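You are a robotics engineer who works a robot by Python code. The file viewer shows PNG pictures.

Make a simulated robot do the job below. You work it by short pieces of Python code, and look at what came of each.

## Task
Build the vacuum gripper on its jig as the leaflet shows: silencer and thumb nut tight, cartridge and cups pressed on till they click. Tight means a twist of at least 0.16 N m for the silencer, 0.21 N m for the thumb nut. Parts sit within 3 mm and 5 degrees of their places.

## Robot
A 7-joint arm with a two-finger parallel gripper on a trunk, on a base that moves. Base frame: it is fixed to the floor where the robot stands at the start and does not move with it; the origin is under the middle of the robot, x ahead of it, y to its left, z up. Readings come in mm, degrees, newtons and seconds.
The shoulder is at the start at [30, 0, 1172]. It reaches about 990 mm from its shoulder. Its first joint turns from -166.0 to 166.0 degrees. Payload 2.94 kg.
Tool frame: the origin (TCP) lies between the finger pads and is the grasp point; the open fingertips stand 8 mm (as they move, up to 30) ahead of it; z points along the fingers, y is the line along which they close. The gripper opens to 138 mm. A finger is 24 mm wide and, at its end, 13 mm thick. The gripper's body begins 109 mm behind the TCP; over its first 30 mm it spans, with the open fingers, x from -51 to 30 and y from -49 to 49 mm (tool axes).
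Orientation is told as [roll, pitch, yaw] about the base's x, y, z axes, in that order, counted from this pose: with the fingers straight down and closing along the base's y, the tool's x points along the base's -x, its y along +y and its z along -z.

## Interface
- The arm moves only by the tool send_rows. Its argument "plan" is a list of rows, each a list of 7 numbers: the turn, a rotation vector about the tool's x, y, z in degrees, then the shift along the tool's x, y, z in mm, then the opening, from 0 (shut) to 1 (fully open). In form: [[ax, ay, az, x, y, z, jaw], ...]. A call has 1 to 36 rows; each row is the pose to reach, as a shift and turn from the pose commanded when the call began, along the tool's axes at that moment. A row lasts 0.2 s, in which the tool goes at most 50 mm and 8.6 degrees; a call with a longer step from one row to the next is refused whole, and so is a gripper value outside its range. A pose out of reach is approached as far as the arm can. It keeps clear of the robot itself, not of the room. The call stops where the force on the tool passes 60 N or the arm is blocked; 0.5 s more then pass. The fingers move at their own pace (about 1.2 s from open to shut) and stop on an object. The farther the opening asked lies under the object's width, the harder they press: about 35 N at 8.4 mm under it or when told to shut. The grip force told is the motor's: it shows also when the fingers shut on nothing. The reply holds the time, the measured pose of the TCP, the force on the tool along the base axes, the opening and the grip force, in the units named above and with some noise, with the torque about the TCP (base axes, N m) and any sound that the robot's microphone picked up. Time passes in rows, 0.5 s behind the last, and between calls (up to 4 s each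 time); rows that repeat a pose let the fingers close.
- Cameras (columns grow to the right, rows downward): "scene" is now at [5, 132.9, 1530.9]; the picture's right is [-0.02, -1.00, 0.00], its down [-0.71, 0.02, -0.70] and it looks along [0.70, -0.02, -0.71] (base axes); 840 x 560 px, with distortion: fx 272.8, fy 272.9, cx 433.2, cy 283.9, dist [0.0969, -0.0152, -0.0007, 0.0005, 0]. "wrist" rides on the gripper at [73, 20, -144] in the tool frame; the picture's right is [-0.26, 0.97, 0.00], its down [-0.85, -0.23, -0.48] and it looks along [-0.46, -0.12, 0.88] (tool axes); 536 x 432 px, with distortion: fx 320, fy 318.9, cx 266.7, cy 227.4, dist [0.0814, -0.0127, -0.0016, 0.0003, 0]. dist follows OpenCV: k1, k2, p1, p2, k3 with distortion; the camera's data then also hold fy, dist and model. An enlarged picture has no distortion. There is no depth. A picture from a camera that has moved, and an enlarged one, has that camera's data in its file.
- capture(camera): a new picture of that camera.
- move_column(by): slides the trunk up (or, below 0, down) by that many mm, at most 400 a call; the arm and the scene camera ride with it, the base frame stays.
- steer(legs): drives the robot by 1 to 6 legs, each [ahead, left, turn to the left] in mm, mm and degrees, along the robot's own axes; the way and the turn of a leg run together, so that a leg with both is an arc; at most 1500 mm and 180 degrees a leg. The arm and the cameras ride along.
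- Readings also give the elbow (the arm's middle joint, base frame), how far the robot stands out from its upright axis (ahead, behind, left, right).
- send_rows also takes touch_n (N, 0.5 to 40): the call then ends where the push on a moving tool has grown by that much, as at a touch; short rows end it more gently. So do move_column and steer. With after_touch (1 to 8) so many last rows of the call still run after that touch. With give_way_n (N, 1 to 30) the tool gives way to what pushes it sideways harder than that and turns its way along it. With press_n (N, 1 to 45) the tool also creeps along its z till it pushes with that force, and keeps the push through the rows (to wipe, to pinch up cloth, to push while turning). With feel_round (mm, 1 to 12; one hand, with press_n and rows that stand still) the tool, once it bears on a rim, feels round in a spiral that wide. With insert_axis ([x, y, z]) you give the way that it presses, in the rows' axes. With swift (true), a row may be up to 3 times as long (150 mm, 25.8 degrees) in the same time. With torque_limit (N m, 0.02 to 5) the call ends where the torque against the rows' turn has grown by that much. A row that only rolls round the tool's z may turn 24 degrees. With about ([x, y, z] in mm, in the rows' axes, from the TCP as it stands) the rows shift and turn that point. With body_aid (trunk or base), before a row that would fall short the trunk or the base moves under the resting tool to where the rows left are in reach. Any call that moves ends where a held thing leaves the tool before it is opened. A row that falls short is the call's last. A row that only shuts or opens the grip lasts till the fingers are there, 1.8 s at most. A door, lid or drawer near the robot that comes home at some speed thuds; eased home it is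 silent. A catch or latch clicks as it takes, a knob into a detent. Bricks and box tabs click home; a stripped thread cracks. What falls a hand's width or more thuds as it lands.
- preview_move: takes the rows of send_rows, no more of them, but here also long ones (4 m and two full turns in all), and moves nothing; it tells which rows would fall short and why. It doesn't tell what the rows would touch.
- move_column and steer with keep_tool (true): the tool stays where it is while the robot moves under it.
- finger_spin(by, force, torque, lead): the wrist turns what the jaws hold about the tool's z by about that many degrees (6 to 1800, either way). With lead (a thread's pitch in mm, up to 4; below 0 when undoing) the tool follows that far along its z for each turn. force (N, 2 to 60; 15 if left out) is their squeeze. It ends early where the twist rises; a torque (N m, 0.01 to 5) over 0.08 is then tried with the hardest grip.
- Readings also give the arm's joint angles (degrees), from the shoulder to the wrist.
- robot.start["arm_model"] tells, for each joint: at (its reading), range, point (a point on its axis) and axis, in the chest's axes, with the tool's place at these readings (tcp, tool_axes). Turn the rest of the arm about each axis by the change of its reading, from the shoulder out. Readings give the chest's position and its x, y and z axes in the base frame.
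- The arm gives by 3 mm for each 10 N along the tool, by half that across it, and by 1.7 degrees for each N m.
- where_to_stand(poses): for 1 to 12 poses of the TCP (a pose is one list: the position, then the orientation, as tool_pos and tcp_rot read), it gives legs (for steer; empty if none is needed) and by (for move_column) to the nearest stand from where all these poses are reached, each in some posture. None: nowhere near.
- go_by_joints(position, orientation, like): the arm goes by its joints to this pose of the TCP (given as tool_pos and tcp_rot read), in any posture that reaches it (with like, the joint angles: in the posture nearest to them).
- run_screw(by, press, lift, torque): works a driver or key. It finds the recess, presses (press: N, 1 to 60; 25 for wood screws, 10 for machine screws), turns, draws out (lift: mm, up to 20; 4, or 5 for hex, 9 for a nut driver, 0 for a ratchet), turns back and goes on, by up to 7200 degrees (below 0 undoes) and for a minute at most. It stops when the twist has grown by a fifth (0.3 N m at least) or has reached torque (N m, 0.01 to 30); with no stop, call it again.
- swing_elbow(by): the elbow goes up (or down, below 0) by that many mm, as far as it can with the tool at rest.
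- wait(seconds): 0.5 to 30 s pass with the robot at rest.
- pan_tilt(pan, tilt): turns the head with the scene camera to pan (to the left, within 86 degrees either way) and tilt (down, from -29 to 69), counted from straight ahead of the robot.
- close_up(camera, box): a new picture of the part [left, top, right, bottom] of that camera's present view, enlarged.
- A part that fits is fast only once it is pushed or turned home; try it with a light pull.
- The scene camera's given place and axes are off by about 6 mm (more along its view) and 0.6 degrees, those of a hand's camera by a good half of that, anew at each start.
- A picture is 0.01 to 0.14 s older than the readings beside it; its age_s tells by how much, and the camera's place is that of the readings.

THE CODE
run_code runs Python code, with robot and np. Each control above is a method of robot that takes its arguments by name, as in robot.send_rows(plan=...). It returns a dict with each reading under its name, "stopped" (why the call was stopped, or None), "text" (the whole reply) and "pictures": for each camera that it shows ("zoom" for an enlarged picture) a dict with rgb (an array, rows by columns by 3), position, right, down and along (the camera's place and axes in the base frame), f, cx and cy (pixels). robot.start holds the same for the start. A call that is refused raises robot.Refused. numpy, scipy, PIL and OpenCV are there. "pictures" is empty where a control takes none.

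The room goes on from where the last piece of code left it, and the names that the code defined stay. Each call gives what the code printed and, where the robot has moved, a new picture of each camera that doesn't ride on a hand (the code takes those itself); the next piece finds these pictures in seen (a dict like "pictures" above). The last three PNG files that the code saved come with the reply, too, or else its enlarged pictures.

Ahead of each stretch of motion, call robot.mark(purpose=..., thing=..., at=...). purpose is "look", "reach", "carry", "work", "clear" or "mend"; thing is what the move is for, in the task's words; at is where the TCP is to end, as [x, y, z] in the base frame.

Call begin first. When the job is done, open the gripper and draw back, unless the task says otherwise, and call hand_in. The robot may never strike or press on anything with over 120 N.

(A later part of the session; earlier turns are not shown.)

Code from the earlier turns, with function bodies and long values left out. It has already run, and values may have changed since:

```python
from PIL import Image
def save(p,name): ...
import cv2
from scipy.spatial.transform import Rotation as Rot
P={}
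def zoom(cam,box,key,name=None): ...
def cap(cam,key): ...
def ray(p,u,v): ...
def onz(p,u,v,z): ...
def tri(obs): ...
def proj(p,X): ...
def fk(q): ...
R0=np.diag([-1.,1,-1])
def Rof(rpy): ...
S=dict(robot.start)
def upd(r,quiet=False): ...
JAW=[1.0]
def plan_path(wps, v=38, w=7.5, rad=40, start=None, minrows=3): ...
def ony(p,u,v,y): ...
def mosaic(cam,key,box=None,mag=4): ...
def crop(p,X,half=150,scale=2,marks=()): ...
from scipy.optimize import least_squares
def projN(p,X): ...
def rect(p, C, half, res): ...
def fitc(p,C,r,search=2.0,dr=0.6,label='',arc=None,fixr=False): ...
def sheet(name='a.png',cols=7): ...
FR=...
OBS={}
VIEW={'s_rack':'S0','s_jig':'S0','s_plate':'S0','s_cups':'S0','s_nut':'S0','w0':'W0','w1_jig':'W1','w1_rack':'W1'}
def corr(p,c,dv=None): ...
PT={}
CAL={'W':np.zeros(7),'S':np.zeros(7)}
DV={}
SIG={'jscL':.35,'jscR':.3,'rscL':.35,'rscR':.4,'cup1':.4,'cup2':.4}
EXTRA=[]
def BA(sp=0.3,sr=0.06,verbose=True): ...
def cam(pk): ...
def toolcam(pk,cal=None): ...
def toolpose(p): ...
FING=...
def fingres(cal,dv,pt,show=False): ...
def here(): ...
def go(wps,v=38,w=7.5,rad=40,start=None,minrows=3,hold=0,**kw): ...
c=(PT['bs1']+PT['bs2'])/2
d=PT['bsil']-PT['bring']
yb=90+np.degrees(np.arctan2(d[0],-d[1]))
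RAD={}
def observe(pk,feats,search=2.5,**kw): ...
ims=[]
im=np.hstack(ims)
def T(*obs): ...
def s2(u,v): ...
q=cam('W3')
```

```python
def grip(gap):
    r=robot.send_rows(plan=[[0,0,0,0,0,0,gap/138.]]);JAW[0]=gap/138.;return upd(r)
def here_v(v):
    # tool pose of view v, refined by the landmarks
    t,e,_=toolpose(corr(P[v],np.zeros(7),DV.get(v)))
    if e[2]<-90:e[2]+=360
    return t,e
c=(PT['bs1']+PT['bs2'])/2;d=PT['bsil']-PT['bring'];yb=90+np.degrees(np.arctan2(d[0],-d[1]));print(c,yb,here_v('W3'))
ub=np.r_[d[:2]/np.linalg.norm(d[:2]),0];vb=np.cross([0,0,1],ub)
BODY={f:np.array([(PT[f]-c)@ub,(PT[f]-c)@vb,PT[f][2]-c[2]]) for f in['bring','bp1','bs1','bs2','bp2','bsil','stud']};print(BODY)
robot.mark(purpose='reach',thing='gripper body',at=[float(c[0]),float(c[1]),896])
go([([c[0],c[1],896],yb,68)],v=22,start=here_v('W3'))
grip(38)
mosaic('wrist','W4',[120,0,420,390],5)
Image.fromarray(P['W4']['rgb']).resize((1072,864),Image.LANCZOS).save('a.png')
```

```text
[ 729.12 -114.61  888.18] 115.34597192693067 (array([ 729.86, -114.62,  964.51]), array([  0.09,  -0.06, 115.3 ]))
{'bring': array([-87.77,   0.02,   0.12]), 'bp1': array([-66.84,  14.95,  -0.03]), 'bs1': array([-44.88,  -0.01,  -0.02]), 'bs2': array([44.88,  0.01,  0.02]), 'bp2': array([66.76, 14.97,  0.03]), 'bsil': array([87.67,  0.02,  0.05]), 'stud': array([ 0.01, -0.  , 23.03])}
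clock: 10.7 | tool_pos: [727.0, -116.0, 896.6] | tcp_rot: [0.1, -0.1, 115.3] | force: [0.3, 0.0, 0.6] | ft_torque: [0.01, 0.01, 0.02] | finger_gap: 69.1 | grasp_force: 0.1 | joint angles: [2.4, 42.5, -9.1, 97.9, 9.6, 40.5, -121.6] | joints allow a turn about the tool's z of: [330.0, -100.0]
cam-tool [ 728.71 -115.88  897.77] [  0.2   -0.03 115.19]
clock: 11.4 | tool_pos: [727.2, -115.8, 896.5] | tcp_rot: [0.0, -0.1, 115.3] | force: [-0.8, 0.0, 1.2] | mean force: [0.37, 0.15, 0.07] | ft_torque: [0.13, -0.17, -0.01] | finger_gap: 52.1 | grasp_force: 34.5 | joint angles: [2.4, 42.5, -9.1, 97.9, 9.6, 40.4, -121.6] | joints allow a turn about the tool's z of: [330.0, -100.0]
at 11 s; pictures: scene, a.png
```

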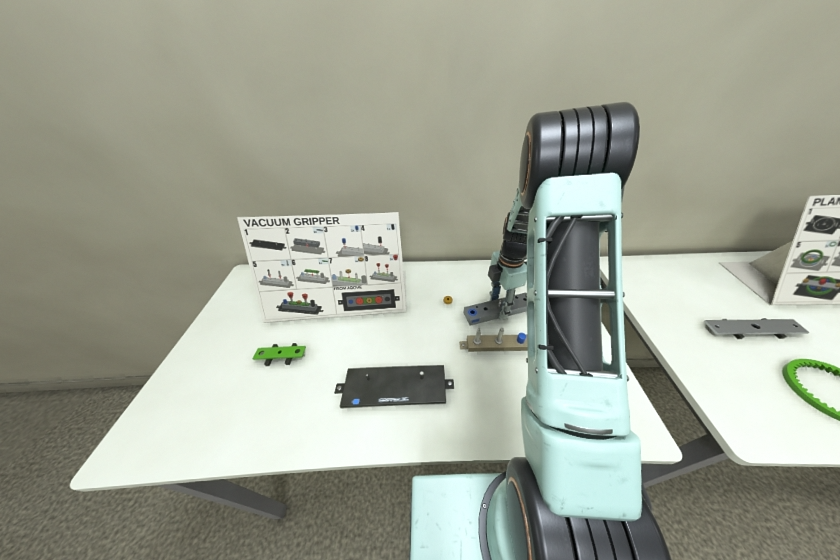

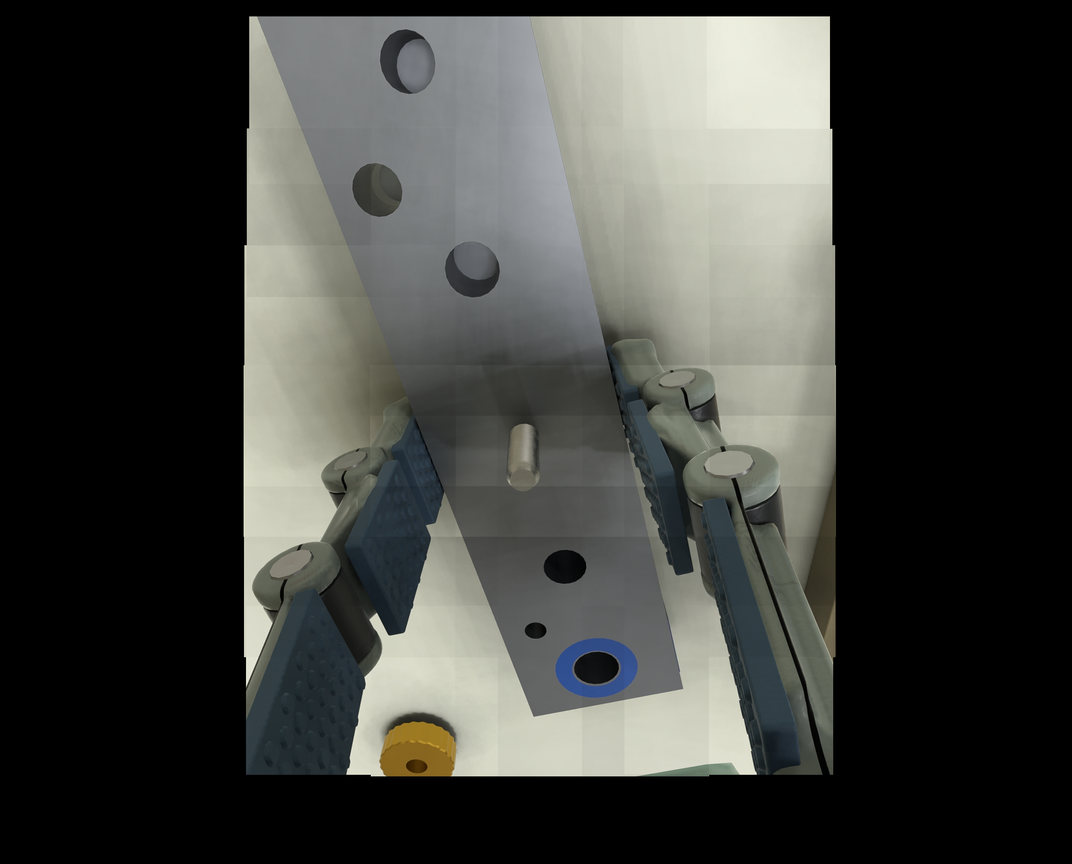

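```python
def pnp(q,model,uvs,Rm0,t0,tiltsd=None):
    def fun(x):
        Rm=Rot.from_rotvec(np.radians(x[:3])).as_matrix()@Rm0
        X=np.array([model[f] for f in uvs])@Rm.T+t0+x[3:]
        e=(projN(q,X)-np.array(list(uvs.values())))*((X-q['position'])@q['along'])[:,None]/q['f']
        return np.r_[e.ravel()/0.05,x[:2]/(tiltsd or 10)]
    s=least_squares(fun,np.zeros(6));return Rot.from_rotvec(np.radians(s.x[:3])).as_matrix()@Rm0,t0+s.x[3:],np.abs(s.fun[:-2]).max()*0.05
def fitbody(q,Rm,t,feats=('bring','bp1','bs1','bs2','bp2','bsil','stud'),search=2.5,model=None,tiltsd=None):
    model=model or BODY;uvs={}
    for f in feats:
        C,rr,e=fitc(q,Rm@model[f]+t,FR[f][1],search,0.3,f);uvs[f]=projN(q,C)
    Rm,t,e=pnp(q,model,uvs,Rm,t,tiltsd);print('pose',t,Rot.from_matrix(Rm).as_euler('xyz',degrees=True),'maxres %.2f'%e);return Rm,t,uvs
Rb0=np.array([ub,vb,[0,0,1]]).T
Rb,tb,_=fitbody(cam('W4'),Rb0,c);sheet('b.png')
tp,te,Rt=toolpose(P['W4']);inR,inT=Rt.T@Rb,Rt.T@(tb-tp);print('in hand',inT,Rot.from_matrix(inR@R0).as_euler('xyz',degrees=True))
d=PT['jp2']-PT['jp1'];uj=np.r_[d[:2]/np.linalg.norm(d[:2]),0];vj=np.cross([0,0,1],uj);cj=(PT['jp1']+PT['jp2'])/2-14.96*vj;yj=90+np.degrees(np.arctan2(d[0],-d[1]));print(cj,yj,(PT['jscL']+PT['jscR'])/2)
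robot.mark(purpose='carry',thing='gripper body',at=[float(cj[0]),float(cj[1]),909])
go([([tp[0],tp[1],1015],te[2],None),([cj[0]+10,cj[1]-10,1015],yj,None),([cj[0],cj[1],945],yj,None)],rad=[30,60])
mosaic('wrist','W5',[0,0,536,390],5)
Image.fromarray(P['W5']['rgb']).resize((1072,864),Image.LANCZOS).save('a.png')
```

```text
pose [ 729.16 -116.05  888.77] [ -0.2    0.06 -64.74] maxres 0.03
in hand [ 0.38 -0.09  9.01] [  0.05   0.04 179.93]
[449.32 143.63 894.21] 100.17799574454983 [449.33 143.75 866.67]
clock: 15.1 | tool_pos: [445.6, 143.9, 940.4] | tcp_rot: [-0.1, -0.1, 100.4] | force: [-0.8, -0.2, -6.9] | ft_torque: [0.03, 0.04, 0.0] | finger_gap: 52.1 | grasp_force: 34.5 | joint angles: [-39.2, 19.5, -0.8, 130.6, 0.2, 29.8, -51.9] | joints allow a turn about the tool's z of: [280.0, -180.0]
cam-tool [447.26 143.56 941.77] [ -0.16  -0.01 100.31]
at 15 s; pictures: scene, b.png, a.png
```

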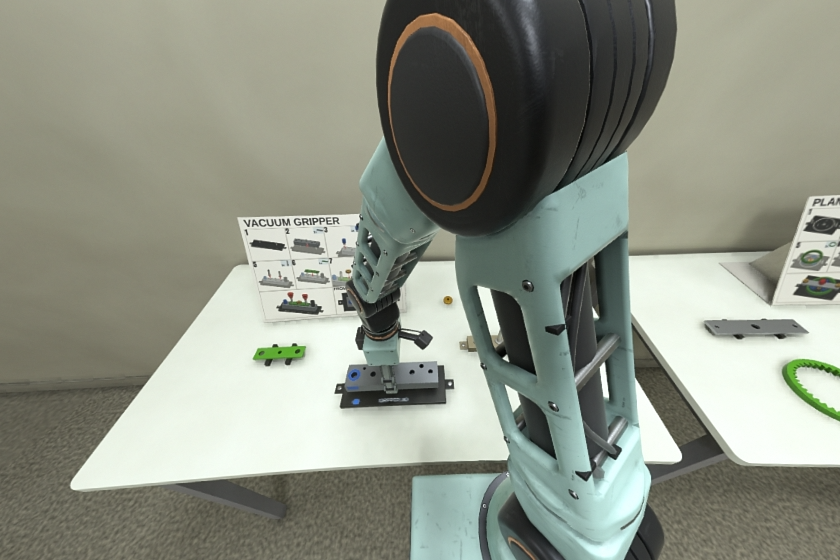

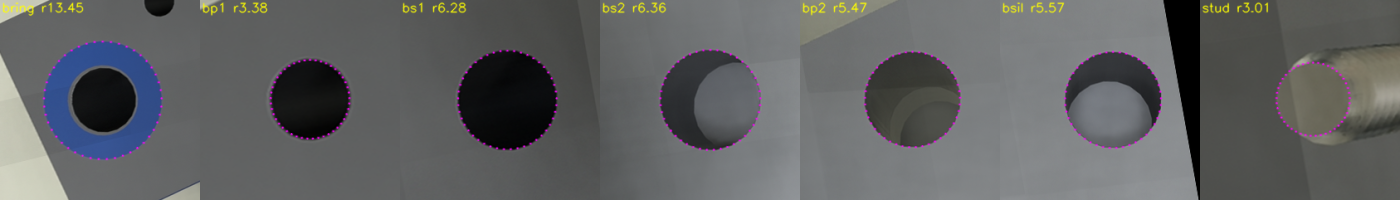

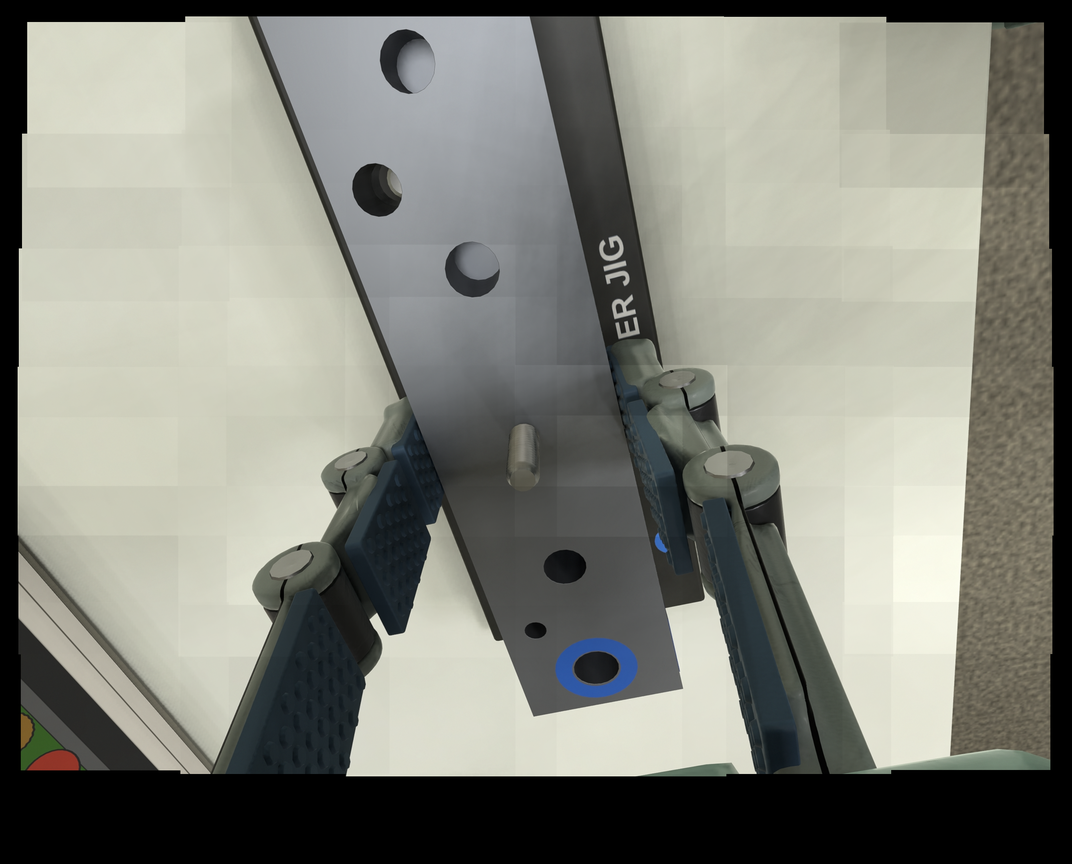

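```python
mosaic('scene','S5',[240,280,490,420],6)
observe('S5',['jscL','jscR','jdot','pL','pC','pR','nut','rscL']);BA(verbose=False);print(DV['S5'])
tp,te,Rt=toolpose(P['W5'])
Rw,tw,uvw=fitbody(cam('W5'),Rt@inR,tp+Rt@inT)
Rs_,ts,uvs=fitbody(cam('S5'),Rw,tw,('bring','bp1','bs1','bs2','bp2','bsil'),tiltsd=0.05)
for f in uvs:print(f,T(('W5',*uvw[f]),('S5',*uvs[f])),Rw@BODY[f]+tw)
sheet('b.png')
zj=PT['jdot'][2];C=np.r_[cj[:2],zj]
a,n=rect(cam('W5'),C,140,0.25);b,n=rect(cam('W2'),C,140,0.25)
ga,gb=[cv2.cvtColor(x,cv2.COLOR_RGB2GRAY) for x in(a,b)]
Image.fromarray(np.dstack([ga,gb,gb])[240:880]).save('a.png')
X=onz(cam('W5'),620*2.5,285*2.5,zj);a,n=rect(cam('W5'),X,25,0.1);b,n=rect(cam('W2'),X,25,0.1);b2,n=rect(cam('S2'),X,25,0.1)
for bb in(b,b2):
    m=cv2.matchTemplate(bb[n-90:n+91,n-160:n+161],a[n-50:n+51,n-120:n+121],cv2.TM_CCOEFF_NORMED);i=np.unravel_index(m.argmax(),m.shape);print('true-seen',-(i[0]-40)*.1,-(i[1]-40)*.1,m.max())
q=cam('W5');im,o=crop(q,PT['jp2'],80,4,[PT['jp2']+3.8*np.array([np.cos(t),np.sin(t),0]) for t in np.arange(0,6.28,.3)]);Image.fromarray(im).save('c.png')
```

```text
jscL [ 0.04 -0.34] r4.79 e0.07
jscR [ 0.06 -0.58] r4.62 e0.06
jdot [-0.05 -0.35] r6.88 e0.13
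pL [ 0.05 -0.22] r6.77 e0.05
pC [ 0.08 -0.19] r4.70 e0.05
pR [ 0.06 -0.23] r6.77 e0.04
nut [ 0.08 -0.3 ] r4.10 e0.03
rscL [ 0.06 -0.61] r4.28 e0.06
cost 14.2 n 150
W [ 2.62 -1.04  1.17  0.31 -0.12 -0.03  0.04] +- [0.27 1.33 2.31 0.07 0.07 0.06 0.16]
S [ 0.72 -2.99 -2.69 -0.04 -0.01  0.32  0.03]
{}
[ 0.05  0.12 -0.1   0.01  0.    0.  ]
pose [447.44 143.18 932.79] [  0.12   0.01 -79.63] maxres 0.04
pose [447.37 142.41 933.7 ] [  0.12  -0.01 -79.49] maxres 0.07
bring (array([431.61, 228.9 , 933.47]), [0.09, 0.09]) [431.66 229.52 932.93]
bp1 (array([450.04, 210.95, 933.45]), [0.04, 0.04]) [450.12 211.63 932.81]
bs1 (array([439.32, 186.63, 933.55]), [0.07, 0.07]) [439.35 187.33 932.78]
bs2 (array([455.31,  98.51, 934.26]), [0.25, 0.25]) [455.53  99.04 932.81]
bp2 (array([473.83,  79.73, 934.6 ]), [0.34, 0.34]) [474.18  80.21 932.85]
bsil (array([463.35,  56.59, 933.39]), [0.44, 0.44]) [463.24  56.95 932.83]
true-seen 0.1 -0.7000000000000001 0.96978873
true-seen 0.1 -0.8 0.9391819
at 15 s; pictures: b.png, a.png, c.png
```

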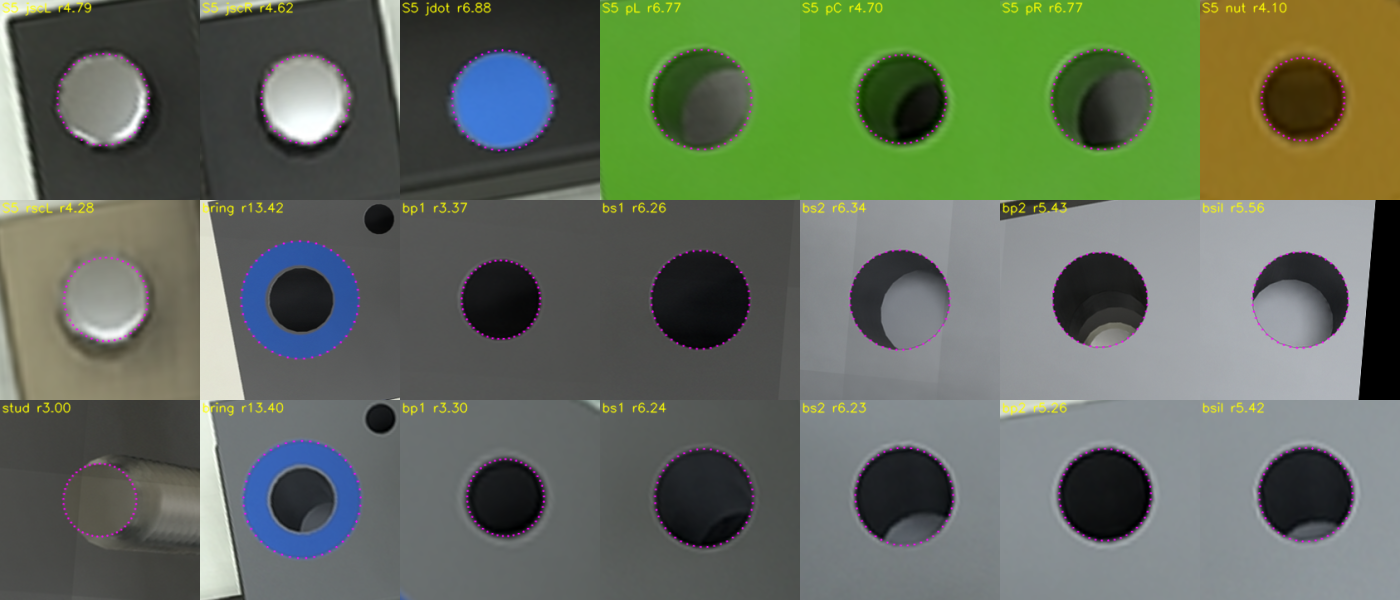

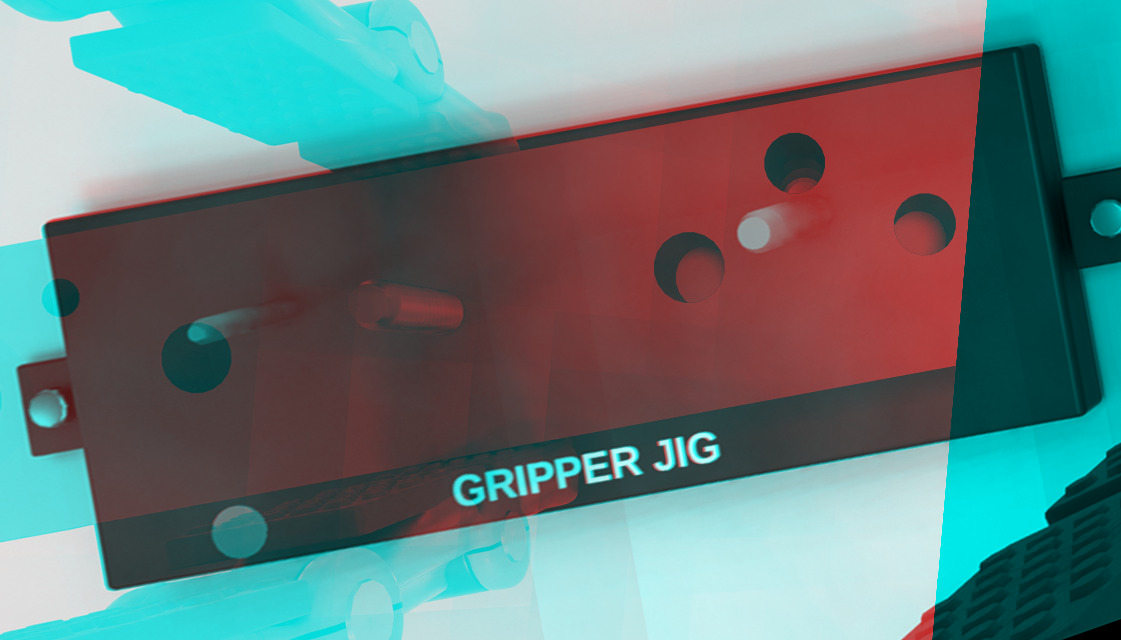

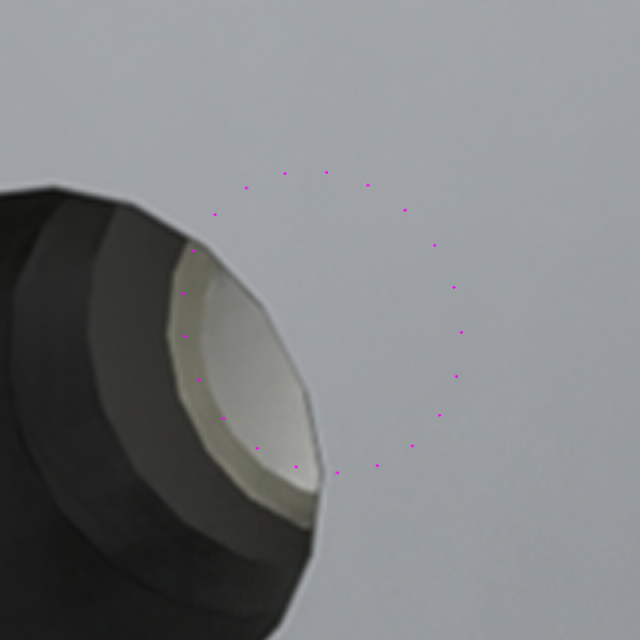

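```python
def rel(steps,jaw=None,quiet=False,**kw):
    # steps: list of [dx,dy,dz,(dyaw),(droll,dpitch)] in base axes, cumulative
    Rt=Rof(S['tcp_rot']);rows=[]
    for i,s in enumerate(steps):
        s=list(s)+[0]*(6-len(s));j=JAW[0] if jaw is None else (jaw[i] if hasattr(jaw,'__len__') else jaw)/138.
        rows.append([float(x) for x in np.r_[Rt.T@np.array([s[4],s[5],s[3]]),Rt.T@np.array(s[:3]),j]])
    r=robot.send_rows(plan=rows,**kw);JAW[0]=rows[-1][6];upd(r,quiet)
    if not quiet:print('cam-tool',*here())
    return r
rel([[1.0,0.7,-2.5,-0.12],[1.85,1.2,-6,-0.25],[1.85,1.2,-8,-0.25]])
def scenebody(key,Rm,t):
    mosaic('scene',key,[240,310,490,420],6)
    observe(key,['jscL','jscR','jdot','pL','pR','rscL']);BA(verbose=False)
    return fitbody(cam(key),Rm,t,('bring','bp1','bs1','bs2','bp2','bsil'),tiltsd=0.05)
Rs_,ts,uvs=scenebody('S6',Rs_,ts+[1.85,1.2,-8]);sheet('b.png')
```

```text
clock: 16.1 | tool_pos: [450.0, 145.2, 933.2] | tcp_rot: [-0.2, 0.0, 99.8] | force: [-0.3, 0.1, -7.1] | ft_torque: [0.02, 0.01, 0.02] | finger_gap: 52.1 | grasp_force: 35.1 | joint angles: [-39.1, 20.9, -0.8, 130.4, 0.3, 28.5, -51.7] | joints allow a turn about the tool's z of: [280.0, -180.0]
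cam-tool [449.58 144.78 934.21] [-0.13 -0.05 99.84]
jscL [ 0.06 -0.14] r4.78 e0.08
jscR [ 0.08 -0.23] r4.62 e0.06
jdot [-0.01 -0.11] r6.87 e0.12
pL [ 0.05 -0.05] r6.77 e0.04
pR [ 0.06 -0.07] r6.77 e0.05
rscL [ 0.09 -0.28] r4.31 e0.06
cost 14.5 n 162
W [ 2.63 -1.02  1.16  0.31 -0.12 -0.03  0.03] +- [0.27 1.33 2.3  0.07 0.07 0.06 0.16]
S [ 0.66 -2.97 -2.64 -0.03 -0.01  0.32  0.03]
{}
pose [449.7  143.67 925.82] [  0.12  -0.02 -80.  ] maxres 0.06
at 16 s; pictures: scene, b.png
```

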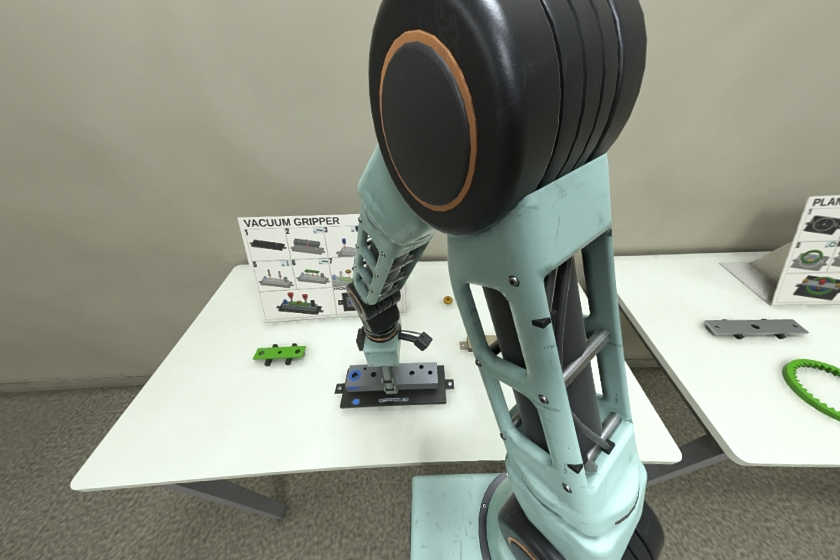

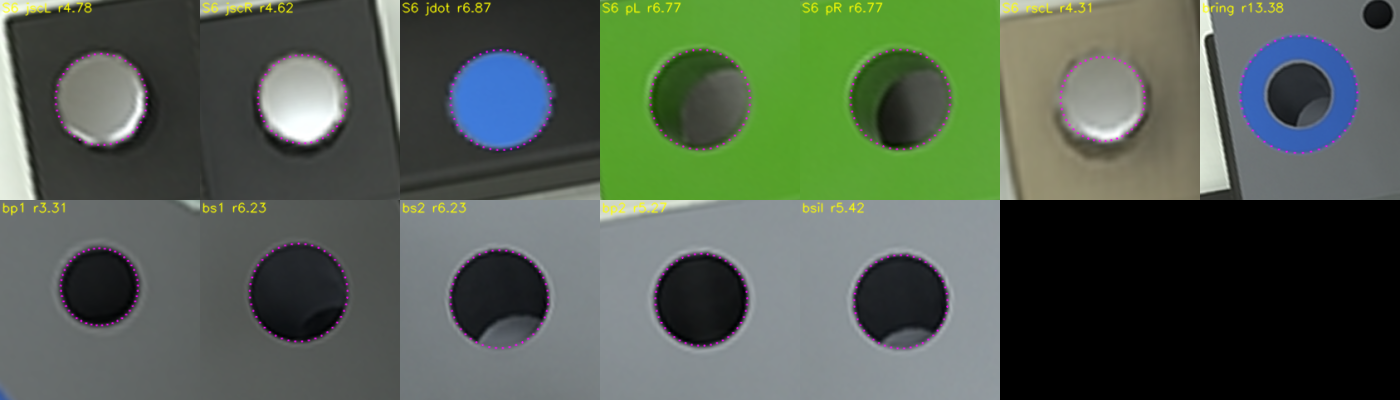

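```python
rel([[-0.2,0,-z,0.08] for z in (2,4,6,8,11,15,19,22,25,27,28.5,30,31)],touch_n=11)
Rs_,ts,uvs=scenebody('S7',Rs_,np.r_[cj[:2],here()[0][2]-8.5]);sheet('b.png')
im,o=crop(cam('S7'),ts,380,1.3);Image.fromarray(im[250:800]).save('a.png')
```

```text
clock: 19.1 | tool_pos: [447.9, 143.9, 908.5] | tcp_rot: [-0.1, 0.0, 99.8] | force: [0.6, 0.6, -6.7] | ft_torque: [-0.1, -0.02, 0.04] | finger_gap: 52.1 | grasp_force: 35.1 | joint angles: [-40.4, 24.7, -2.3, 130.6, 2.2, 24.6, -53.5] | joints allow a turn about the tool's z of: [280.0, -180.0] | stopped in row 13: the force on the tool changed by as much as was asked; the commanded pose now lies on the row's line, as far along as the tool got
cam-tool [449.38 144.37 909.26] [-0.17  0.   99.86]
jscL [ 0.04 -0.11] r4.79 e0.06
jscR [ 0.06 -0.23] r4.61 e0.11
jdot [ 0.01 -0.13] r6.85 e0.13
pL [ 0.06 -0.08] r6.76 e0.05
pR [ 0.07 -0.09] r6.77 e0.04
rscL [0.36 1.59] r4.32 e0.19
cost 21.1 n 174
W [ 2.63 -1.03  1.16  0.31 -0.12 -0.03  0.04] +- [0.27 1.33 2.31 0.07 0.07 0.06 0.16]
S [ 0.66 -3.02 -2.63 -0.04 -0.01  0.33  0.03]
{('S7', 'rscL'): array([1.46, 0.31])}
pose [449.21 143.23 901.06] [  0.12  -0.02 -80.06] maxres 0.05
at 19 s; pictures: scene, b.png, a.png
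```

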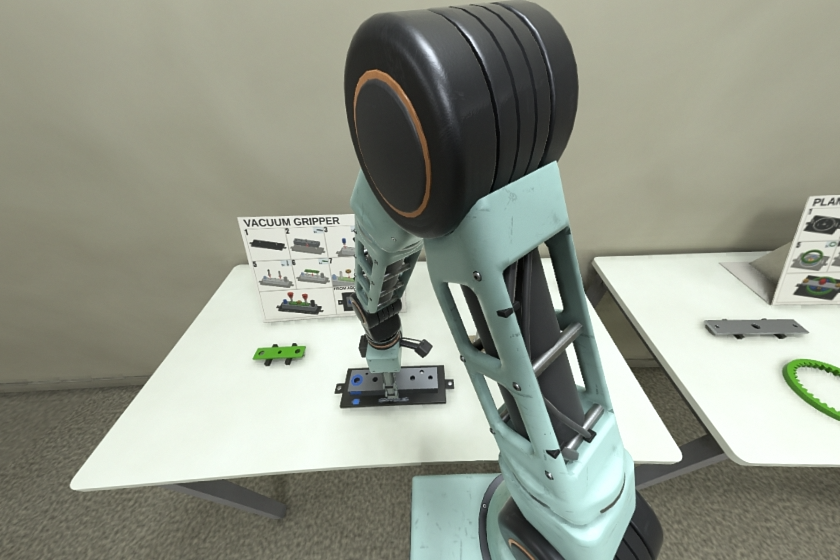

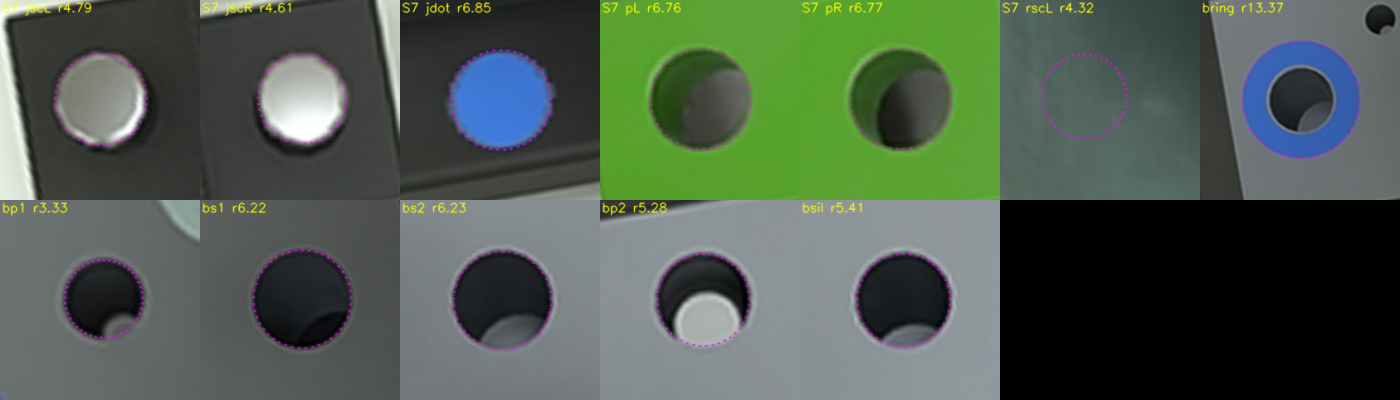

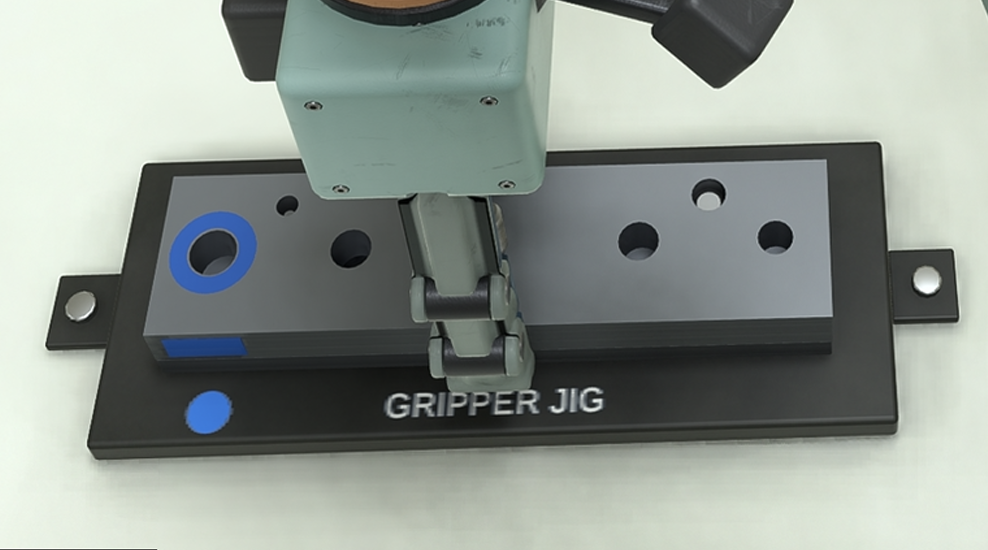

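```python
del OBS[('S7','rscL')]
robot.mark(purpose='clear',thing='gripper body',at=[449,144,995])
rel([[0,0,-1.5],[0,0,-2],[0,0,-2]],jaw=[38,66,66],quiet=True)
step=PT['stemB']-PT['stemA'];cc=PT['stemB']+step;cs=PT['stemB']+2*step
robot.mark(purpose='reach',thing='cartridge',at=[float(cc[0]),float(cc[1]),915])
go([([449.4,144.3,1000],100.2,66),([cc[0],cc[1],1000],100.2,48),([cc[0],cc[1],950],100.2,48)],rad=[40,25])
mosaic('wrist','W8',[0,0,536,390],5)
Image.fromarray(P['W8']['rgb']).resize((1072,864),Image.LANCZOS).save('a.png')
Rs_,ts,uvs=scenebody('S8',Rs_,ts);sheet('b.png')
```

```text
clock: 23.6 | tool_pos: [614.6, -172.1, 948.7] | tcp_rot: [-0.1, -0.2, 100.1] | force: [0.8, 0.0, 0.2] | ft_torque: [0.0, 0.0, -0.01] | finger_gap: 46.8 | grasp_force: 0.3 | joint angles: [3.0, 24.7, -16.1, 120.7, 11.8, 35.9, -117.4] | joints allow a turn about the tool's z of: [340.0, -120.0]
cam-tool [ 616.05 -171.92  949.85] [ -0.12  -0.16 100.12]
jscL [ 0.06 -0.14] r4.78 e0.07
jscR [ 0.05 -0.17] r4.62 e0.09
jdot [ 0.03 -0.14] r6.85 e0.13
pL [ 0.07 -0.14] r6.77 e0.05
pR [ 0.07 -0.12] r6.76 e0.04
rscL [ 0.01 -0.47] r4.24 e0.07
cost 14.7 n 184
W [ 2.63 -1.02  1.15  0.31 -0.12 -0.03  0.03] +- [0.27 1.33 2.3  0.07 0.07 0.06 0.16]
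S [ 0.6  -2.96 -2.59 -0.03 -0.01  0.33  0.02]
{('S0', 'rscL'): array([0.29, 0.29])}
pose [449.37 143.44 900.96] [  0.12  -0.03 -80.  ] maxres 0.04
at 24 s; pictures: scene, a.png, b.png
```

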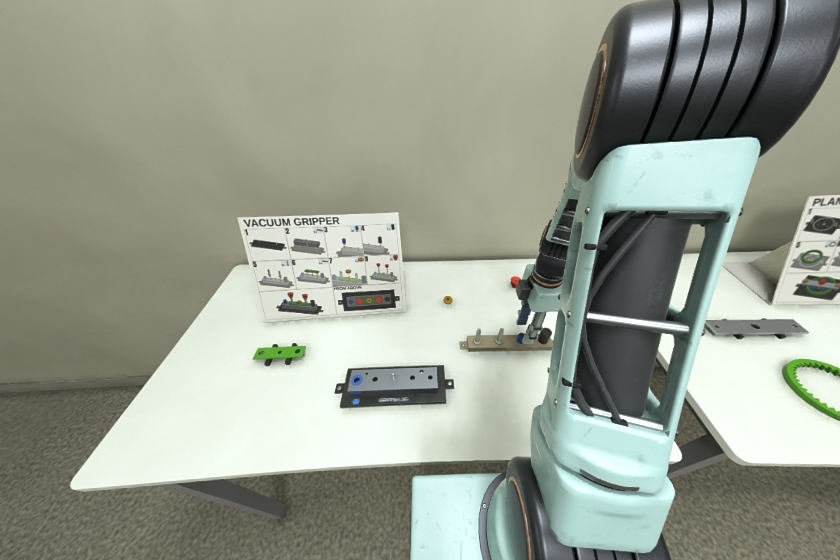

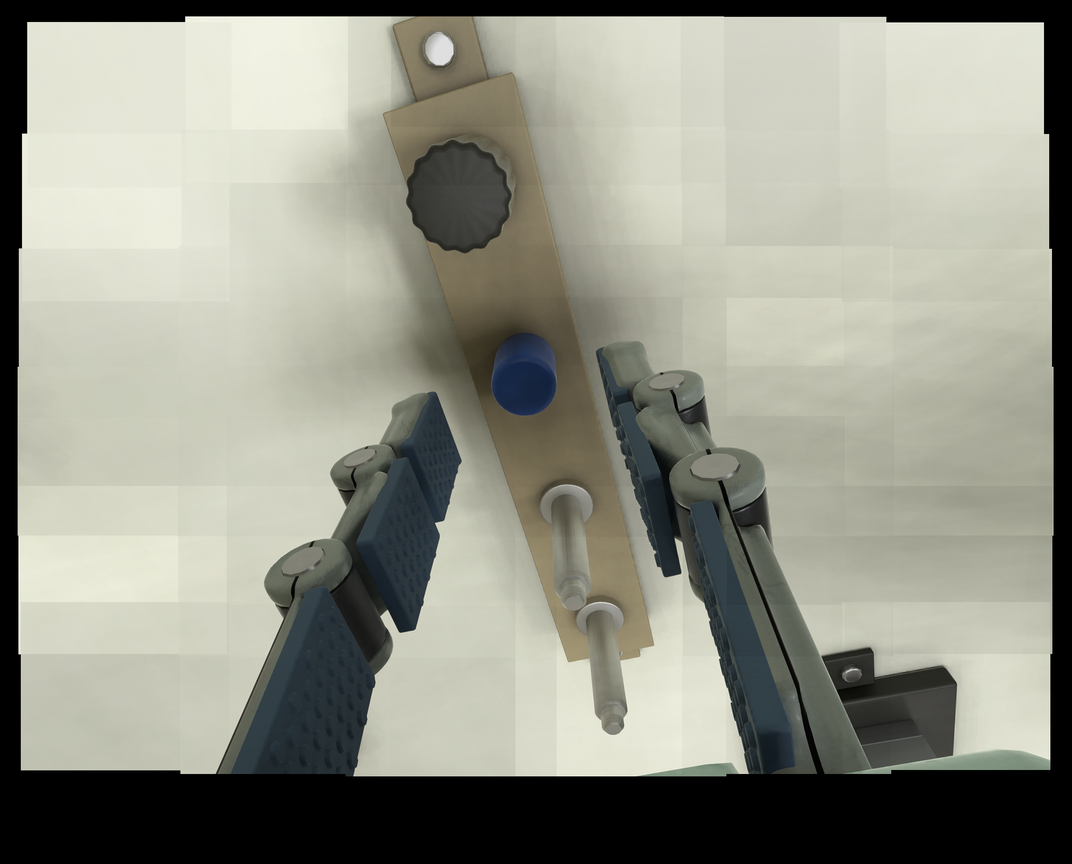

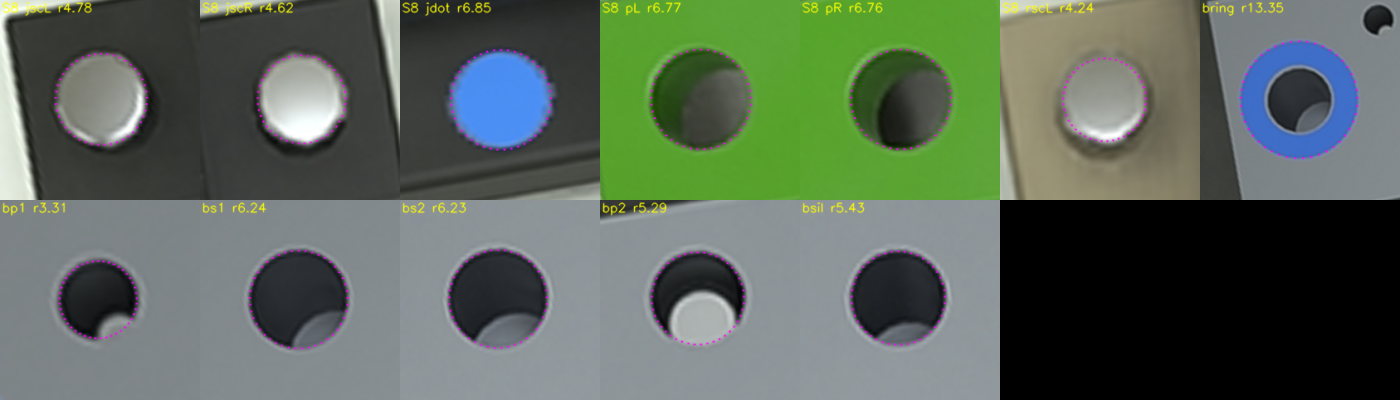

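```python
for f in BODY:
    PT['J'+f]=Rs_@BODY[f]+ts;FR['J'+f]=(PT['J'+f][2],FR[f][1])
observe('S8',['J'+f for f in BODY],1.0)
def rigid(cal,dv,pt):
    X=np.array([pt['J'+f] for f in BODY]);M=np.array(list(BODY.values()));X=X-X.mean(0);M=M-M.mean(0)
    a=np.arctan2((M[:,0]*X[:,1]-M[:,1]*X[:,0]).sum(),(M[:,:2]*X[:,:2]).sum());Rm=Rot.from_euler('z',a).as_matrix()
    return ((X-M@Rm.T)/0.08).ravel()
EXTRA[:]=[fingres,rigid]
FR['stemA']=FR['stemB']=(938.7,2.8)
for k in list(OBS):
    if k[1] in('stemA','stemB') and k[0] in('S0','S2','W1'):del OBS[k]
observe('W8',['rscR','jscR','stemA','stemB'],1.5)
FR['sil']=(920,14.3);PT['sil']=np.array([628,-229.7,920.3]);FR['cart']=(903,10.5);PT['cart']=np.array([617.4,-170.7,902.5]);SIG.update(sil=.4,cart=.4)
BA(verbose=False);print(DV['W8'],PT['stemA'],PT['stemB'])
q=cam('W8')
print('sil',fitc(q,PT['sil'],14.5,1.5,0.6,'sil'))
print('cart far arc',fitc(q,PT['cart'],11,1.5,0.6,'cart',arc=[(5,175)]))
print('cart base',fitc(q,[617.4,-170.7,880],11,1.5,0.6,'cartb',arc=[(185,350)]))
for f in('stemA','stemB'):print('flange',fitc(q,np.r_[PT[f][:2],883.5],10.5,1.5,0.8,f,arc=[(130,410)]))
sheet('b.png',8)
im,o=crop(q,[617.4,-170.7,892],160,3);Image.fromarray(im).save('a.png')
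```

```text
Jbring [0.02 0.03] r13.36 e0.01
Jbp1 [-0.01 -0.03] r3.31 e0.02
Jbs1 [-0.01 -0.02] r6.24 e0.02
Jbs2 [-0.02  0.04] r6.24 e0.02
Jbp2 [0.01 0.01] r5.29 e0.03
Jbsil [ 0.01 -0.03] r5.43 e0.02
Jstud [0.05 0.01] r3.03 e0.01
rscR [-0.5   0.02] r4.24 e0.05
jscR [-0.87  0.7 ] r4.18 e0.06
stemA [-0.43  0.12] r2.78 e0.02
stemB [-0.37 -0.11] r2.82 e0.02
cost 13.5 n 203
W [ 2.67 -1.08  0.65  0.3  -0.13 -0.02  0.18] +- [0.27 1.3  2.24 0.07 0.07 0.07 0.18]
S [-0.32 -2.3  -2.44 -0.    0.06  0.33  0.05]
{}
[ 0.13  0.12 -0.04 -0.02 -0.04 -0.01] [596.16 -53.03 938.99] [ 606.71 -112.01  939.01]
sil (array([ 627.37, -230.95,  920.3 ]), np.float64(13.63035885743986), np.float64(0.18742289596893108))
cart far arc (array([ 617.29, -170.86,  902.5 ]), np.float64(10.149280171952734), np.float64(0.013664165014296787))
cart base (array([ 617.32, -170.93,  880.  ]), np.float64(10.526327236110065), np.float64(0.01109957019338872))
flange (array([596.11, -52.82, 883.5 ]), np.float64(10.178185035531031), np.float64(0.03281411901724006))
flange (array([ 606.68, -111.87,  883.5 ]), np.float64(10.151159270783694), np.float64(0.02659509540185063))
at 24 s; pictures: b.png, a.png
```

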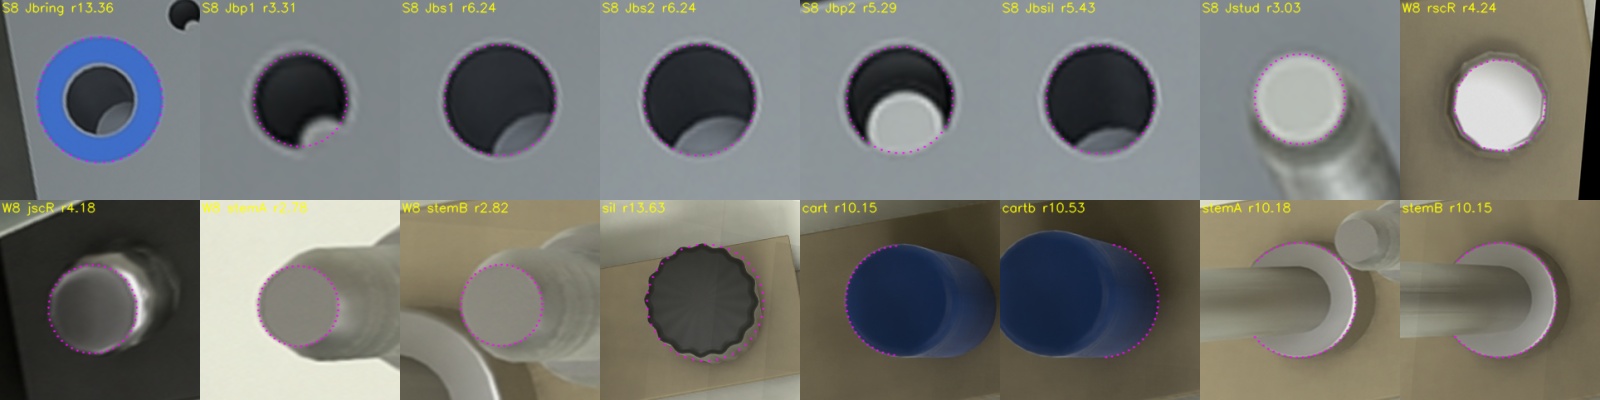

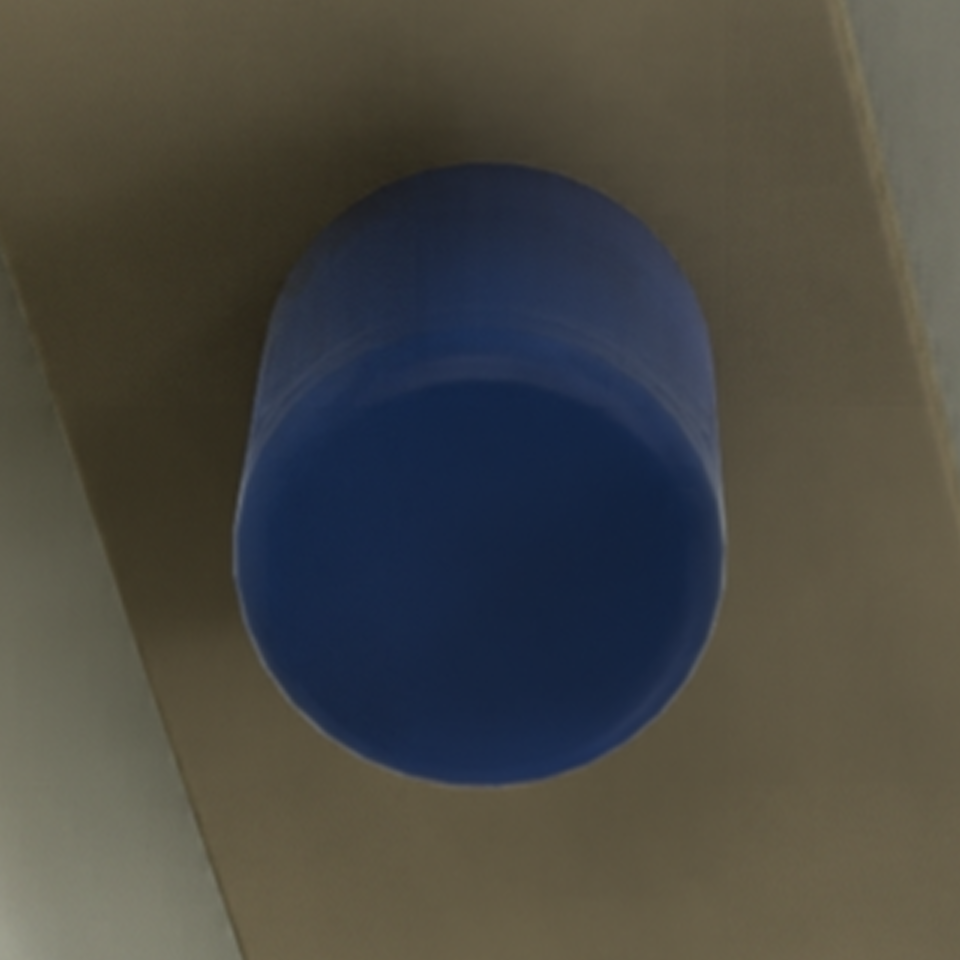

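```python
go([([617.3,-170.9,914.5],100.2,38)],v=16,start=here_v('W8'))
grip(0)
mosaic('wrist','W9',[170,130,370,330],5)
q=cam('W9');tp,te,Rt=toolpose(P['W9']);print(tp,te)
C1=fitc(q,[617.3,-170.9,902.5],10.15,1.5,0.3,'cart',arc=[(25,165)]);C2=fitc(q,[617.3,-170.9,880],10.5,1.5,0.3,'cartb',arc=[(205,340)]);print(C1,C2)
print(Rt.T@(C1[0]-tp),Rt.T@(C2[0]-tp))
sheet('b.png');im,o=crop(q,[617.4,-170.7,892],400,1);Image.fromarray(im).save('a.png')
```

```text
clock: 25.1 | tool_pos: [615.0, -171.1, 915.1] | tcp_rot: [-0.1, -0.2, 100.1] | force: [0.9, 0.1, 0.1] | ft_torque: [-0.01, 0.01, 0.05] | finger_gap: 38.2 | grasp_force: 0.0 | joint angles: [4.8, 29.3, -14.0, 121.1, 13.6, 31.1, -118.8] | joints allow a turn about the tool's z of: [340.0, -120.0]
cam-tool [ 616.88 -170.9   915.64] [ -0.04  -0.1  100.11]
clock: 25.8 | tool_pos: [615.0, -171.1, 915.0] | tcp_rot: [-0.1, -0.2, 100.1] | force: [0.0, 0.2, 0.0] | mean force: [0.04, -0.06, 0.0] | ft_torque: [0.01, 0.04, -0.01] | finger_gap: 21.0 | grasp_force: 35.2 | joint angles: [4.8, 29.3, -14.0, 121.1, 13.6, 31.0, -118.8] | joints allow a turn about the tool's z of: [340.0, -120.0]
[ 617.01 -170.9   915.54] [ -0.05  -0.1  100.11]
(array([ 617.26, -170.6 ,  902.5 ]), np.float64(10.250934488803885), np.float64(0.037939320046054145)) (array([ 617.23, -170.76,  880.  ]), np.float64(10.520174731658136), np.float64(0.016833563255551433))
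[-0.22 -0.29 13.05] [-0.04 -0.21 35.55]
at 26 s; pictures: scene, b.png, a.png
```

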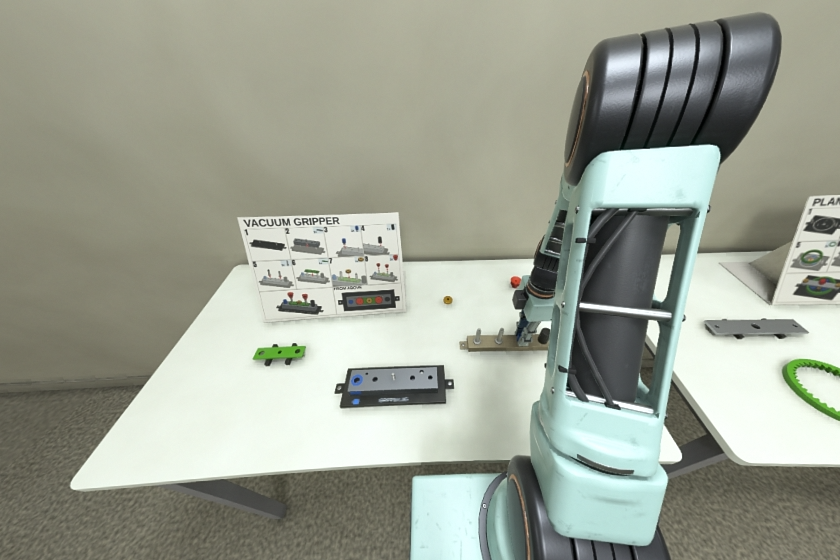

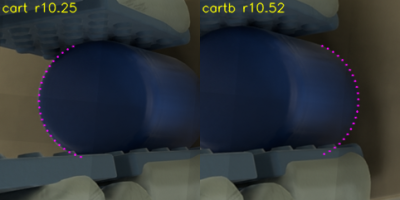

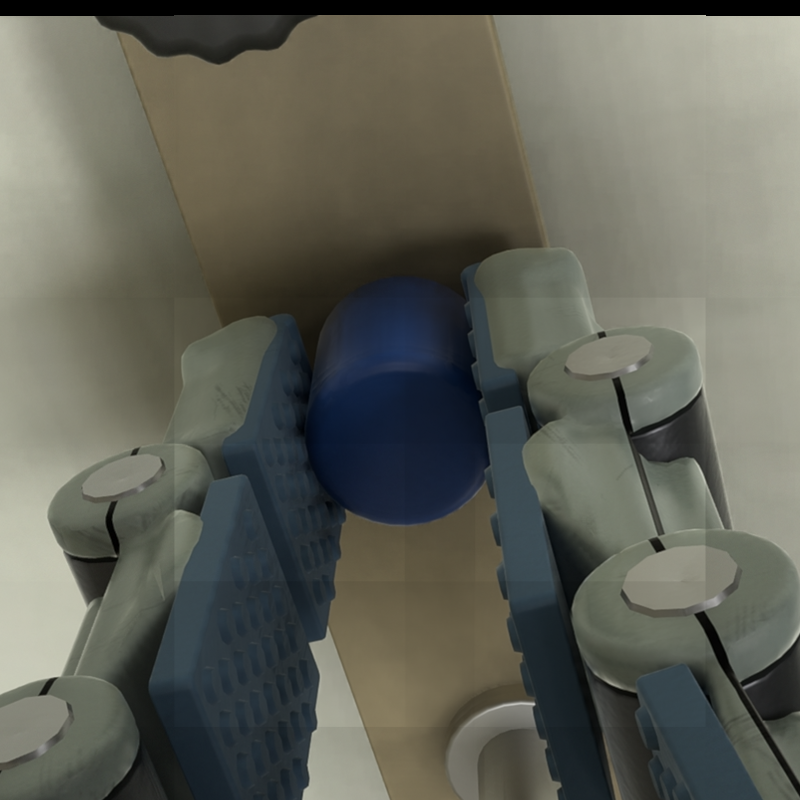

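```python
h=PT['Jbring'];print(h)
robot.mark(purpose='carry',thing='cartridge',at=[float(h[0]),float(h[1]),936])
go([([tp[0],tp[1],1012],100.1,None),([h[0],h[1],1012],100.1,None),([h[0],h[1],966],100.1,None)],rad=[35,22])
mosaic('wrist','W10',[120,0,420,330],5)
Image.fromarray(P['W10']['rgb'][:1650,600:2100]).resize((900,990),Image.LANCZOS).save('a.png')
mosaic('scene','S10',[240,310,490,420],6)
im,o=crop(cam('S10'),h,200,2.2);Image.fromarray(im).save('b.png')
```

```text
[434.39 230.04 900.39]
clock: 29.6 | tool_pos: [431.3, 230.6, 963.0] | tcp_rot: [0.2, 0.3, 100.1] | force: [-0.4, 0.0, -0.6] | ft_torque: [0.02, -0.03, -0.01] | finger_gap: 21.0 | grasp_force: 35.0 | joint angles: [-48.5, 23.5, -0.7, 117.8, 0.3, 39.0, -42.3] | joints allow a turn about the tool's z of: [270.0, -180.0]
cam-tool [431.18 231.11 964.01] [  0.2    0.33 100.03]
at 30 s; pictures: scene, a.png, b.png
```

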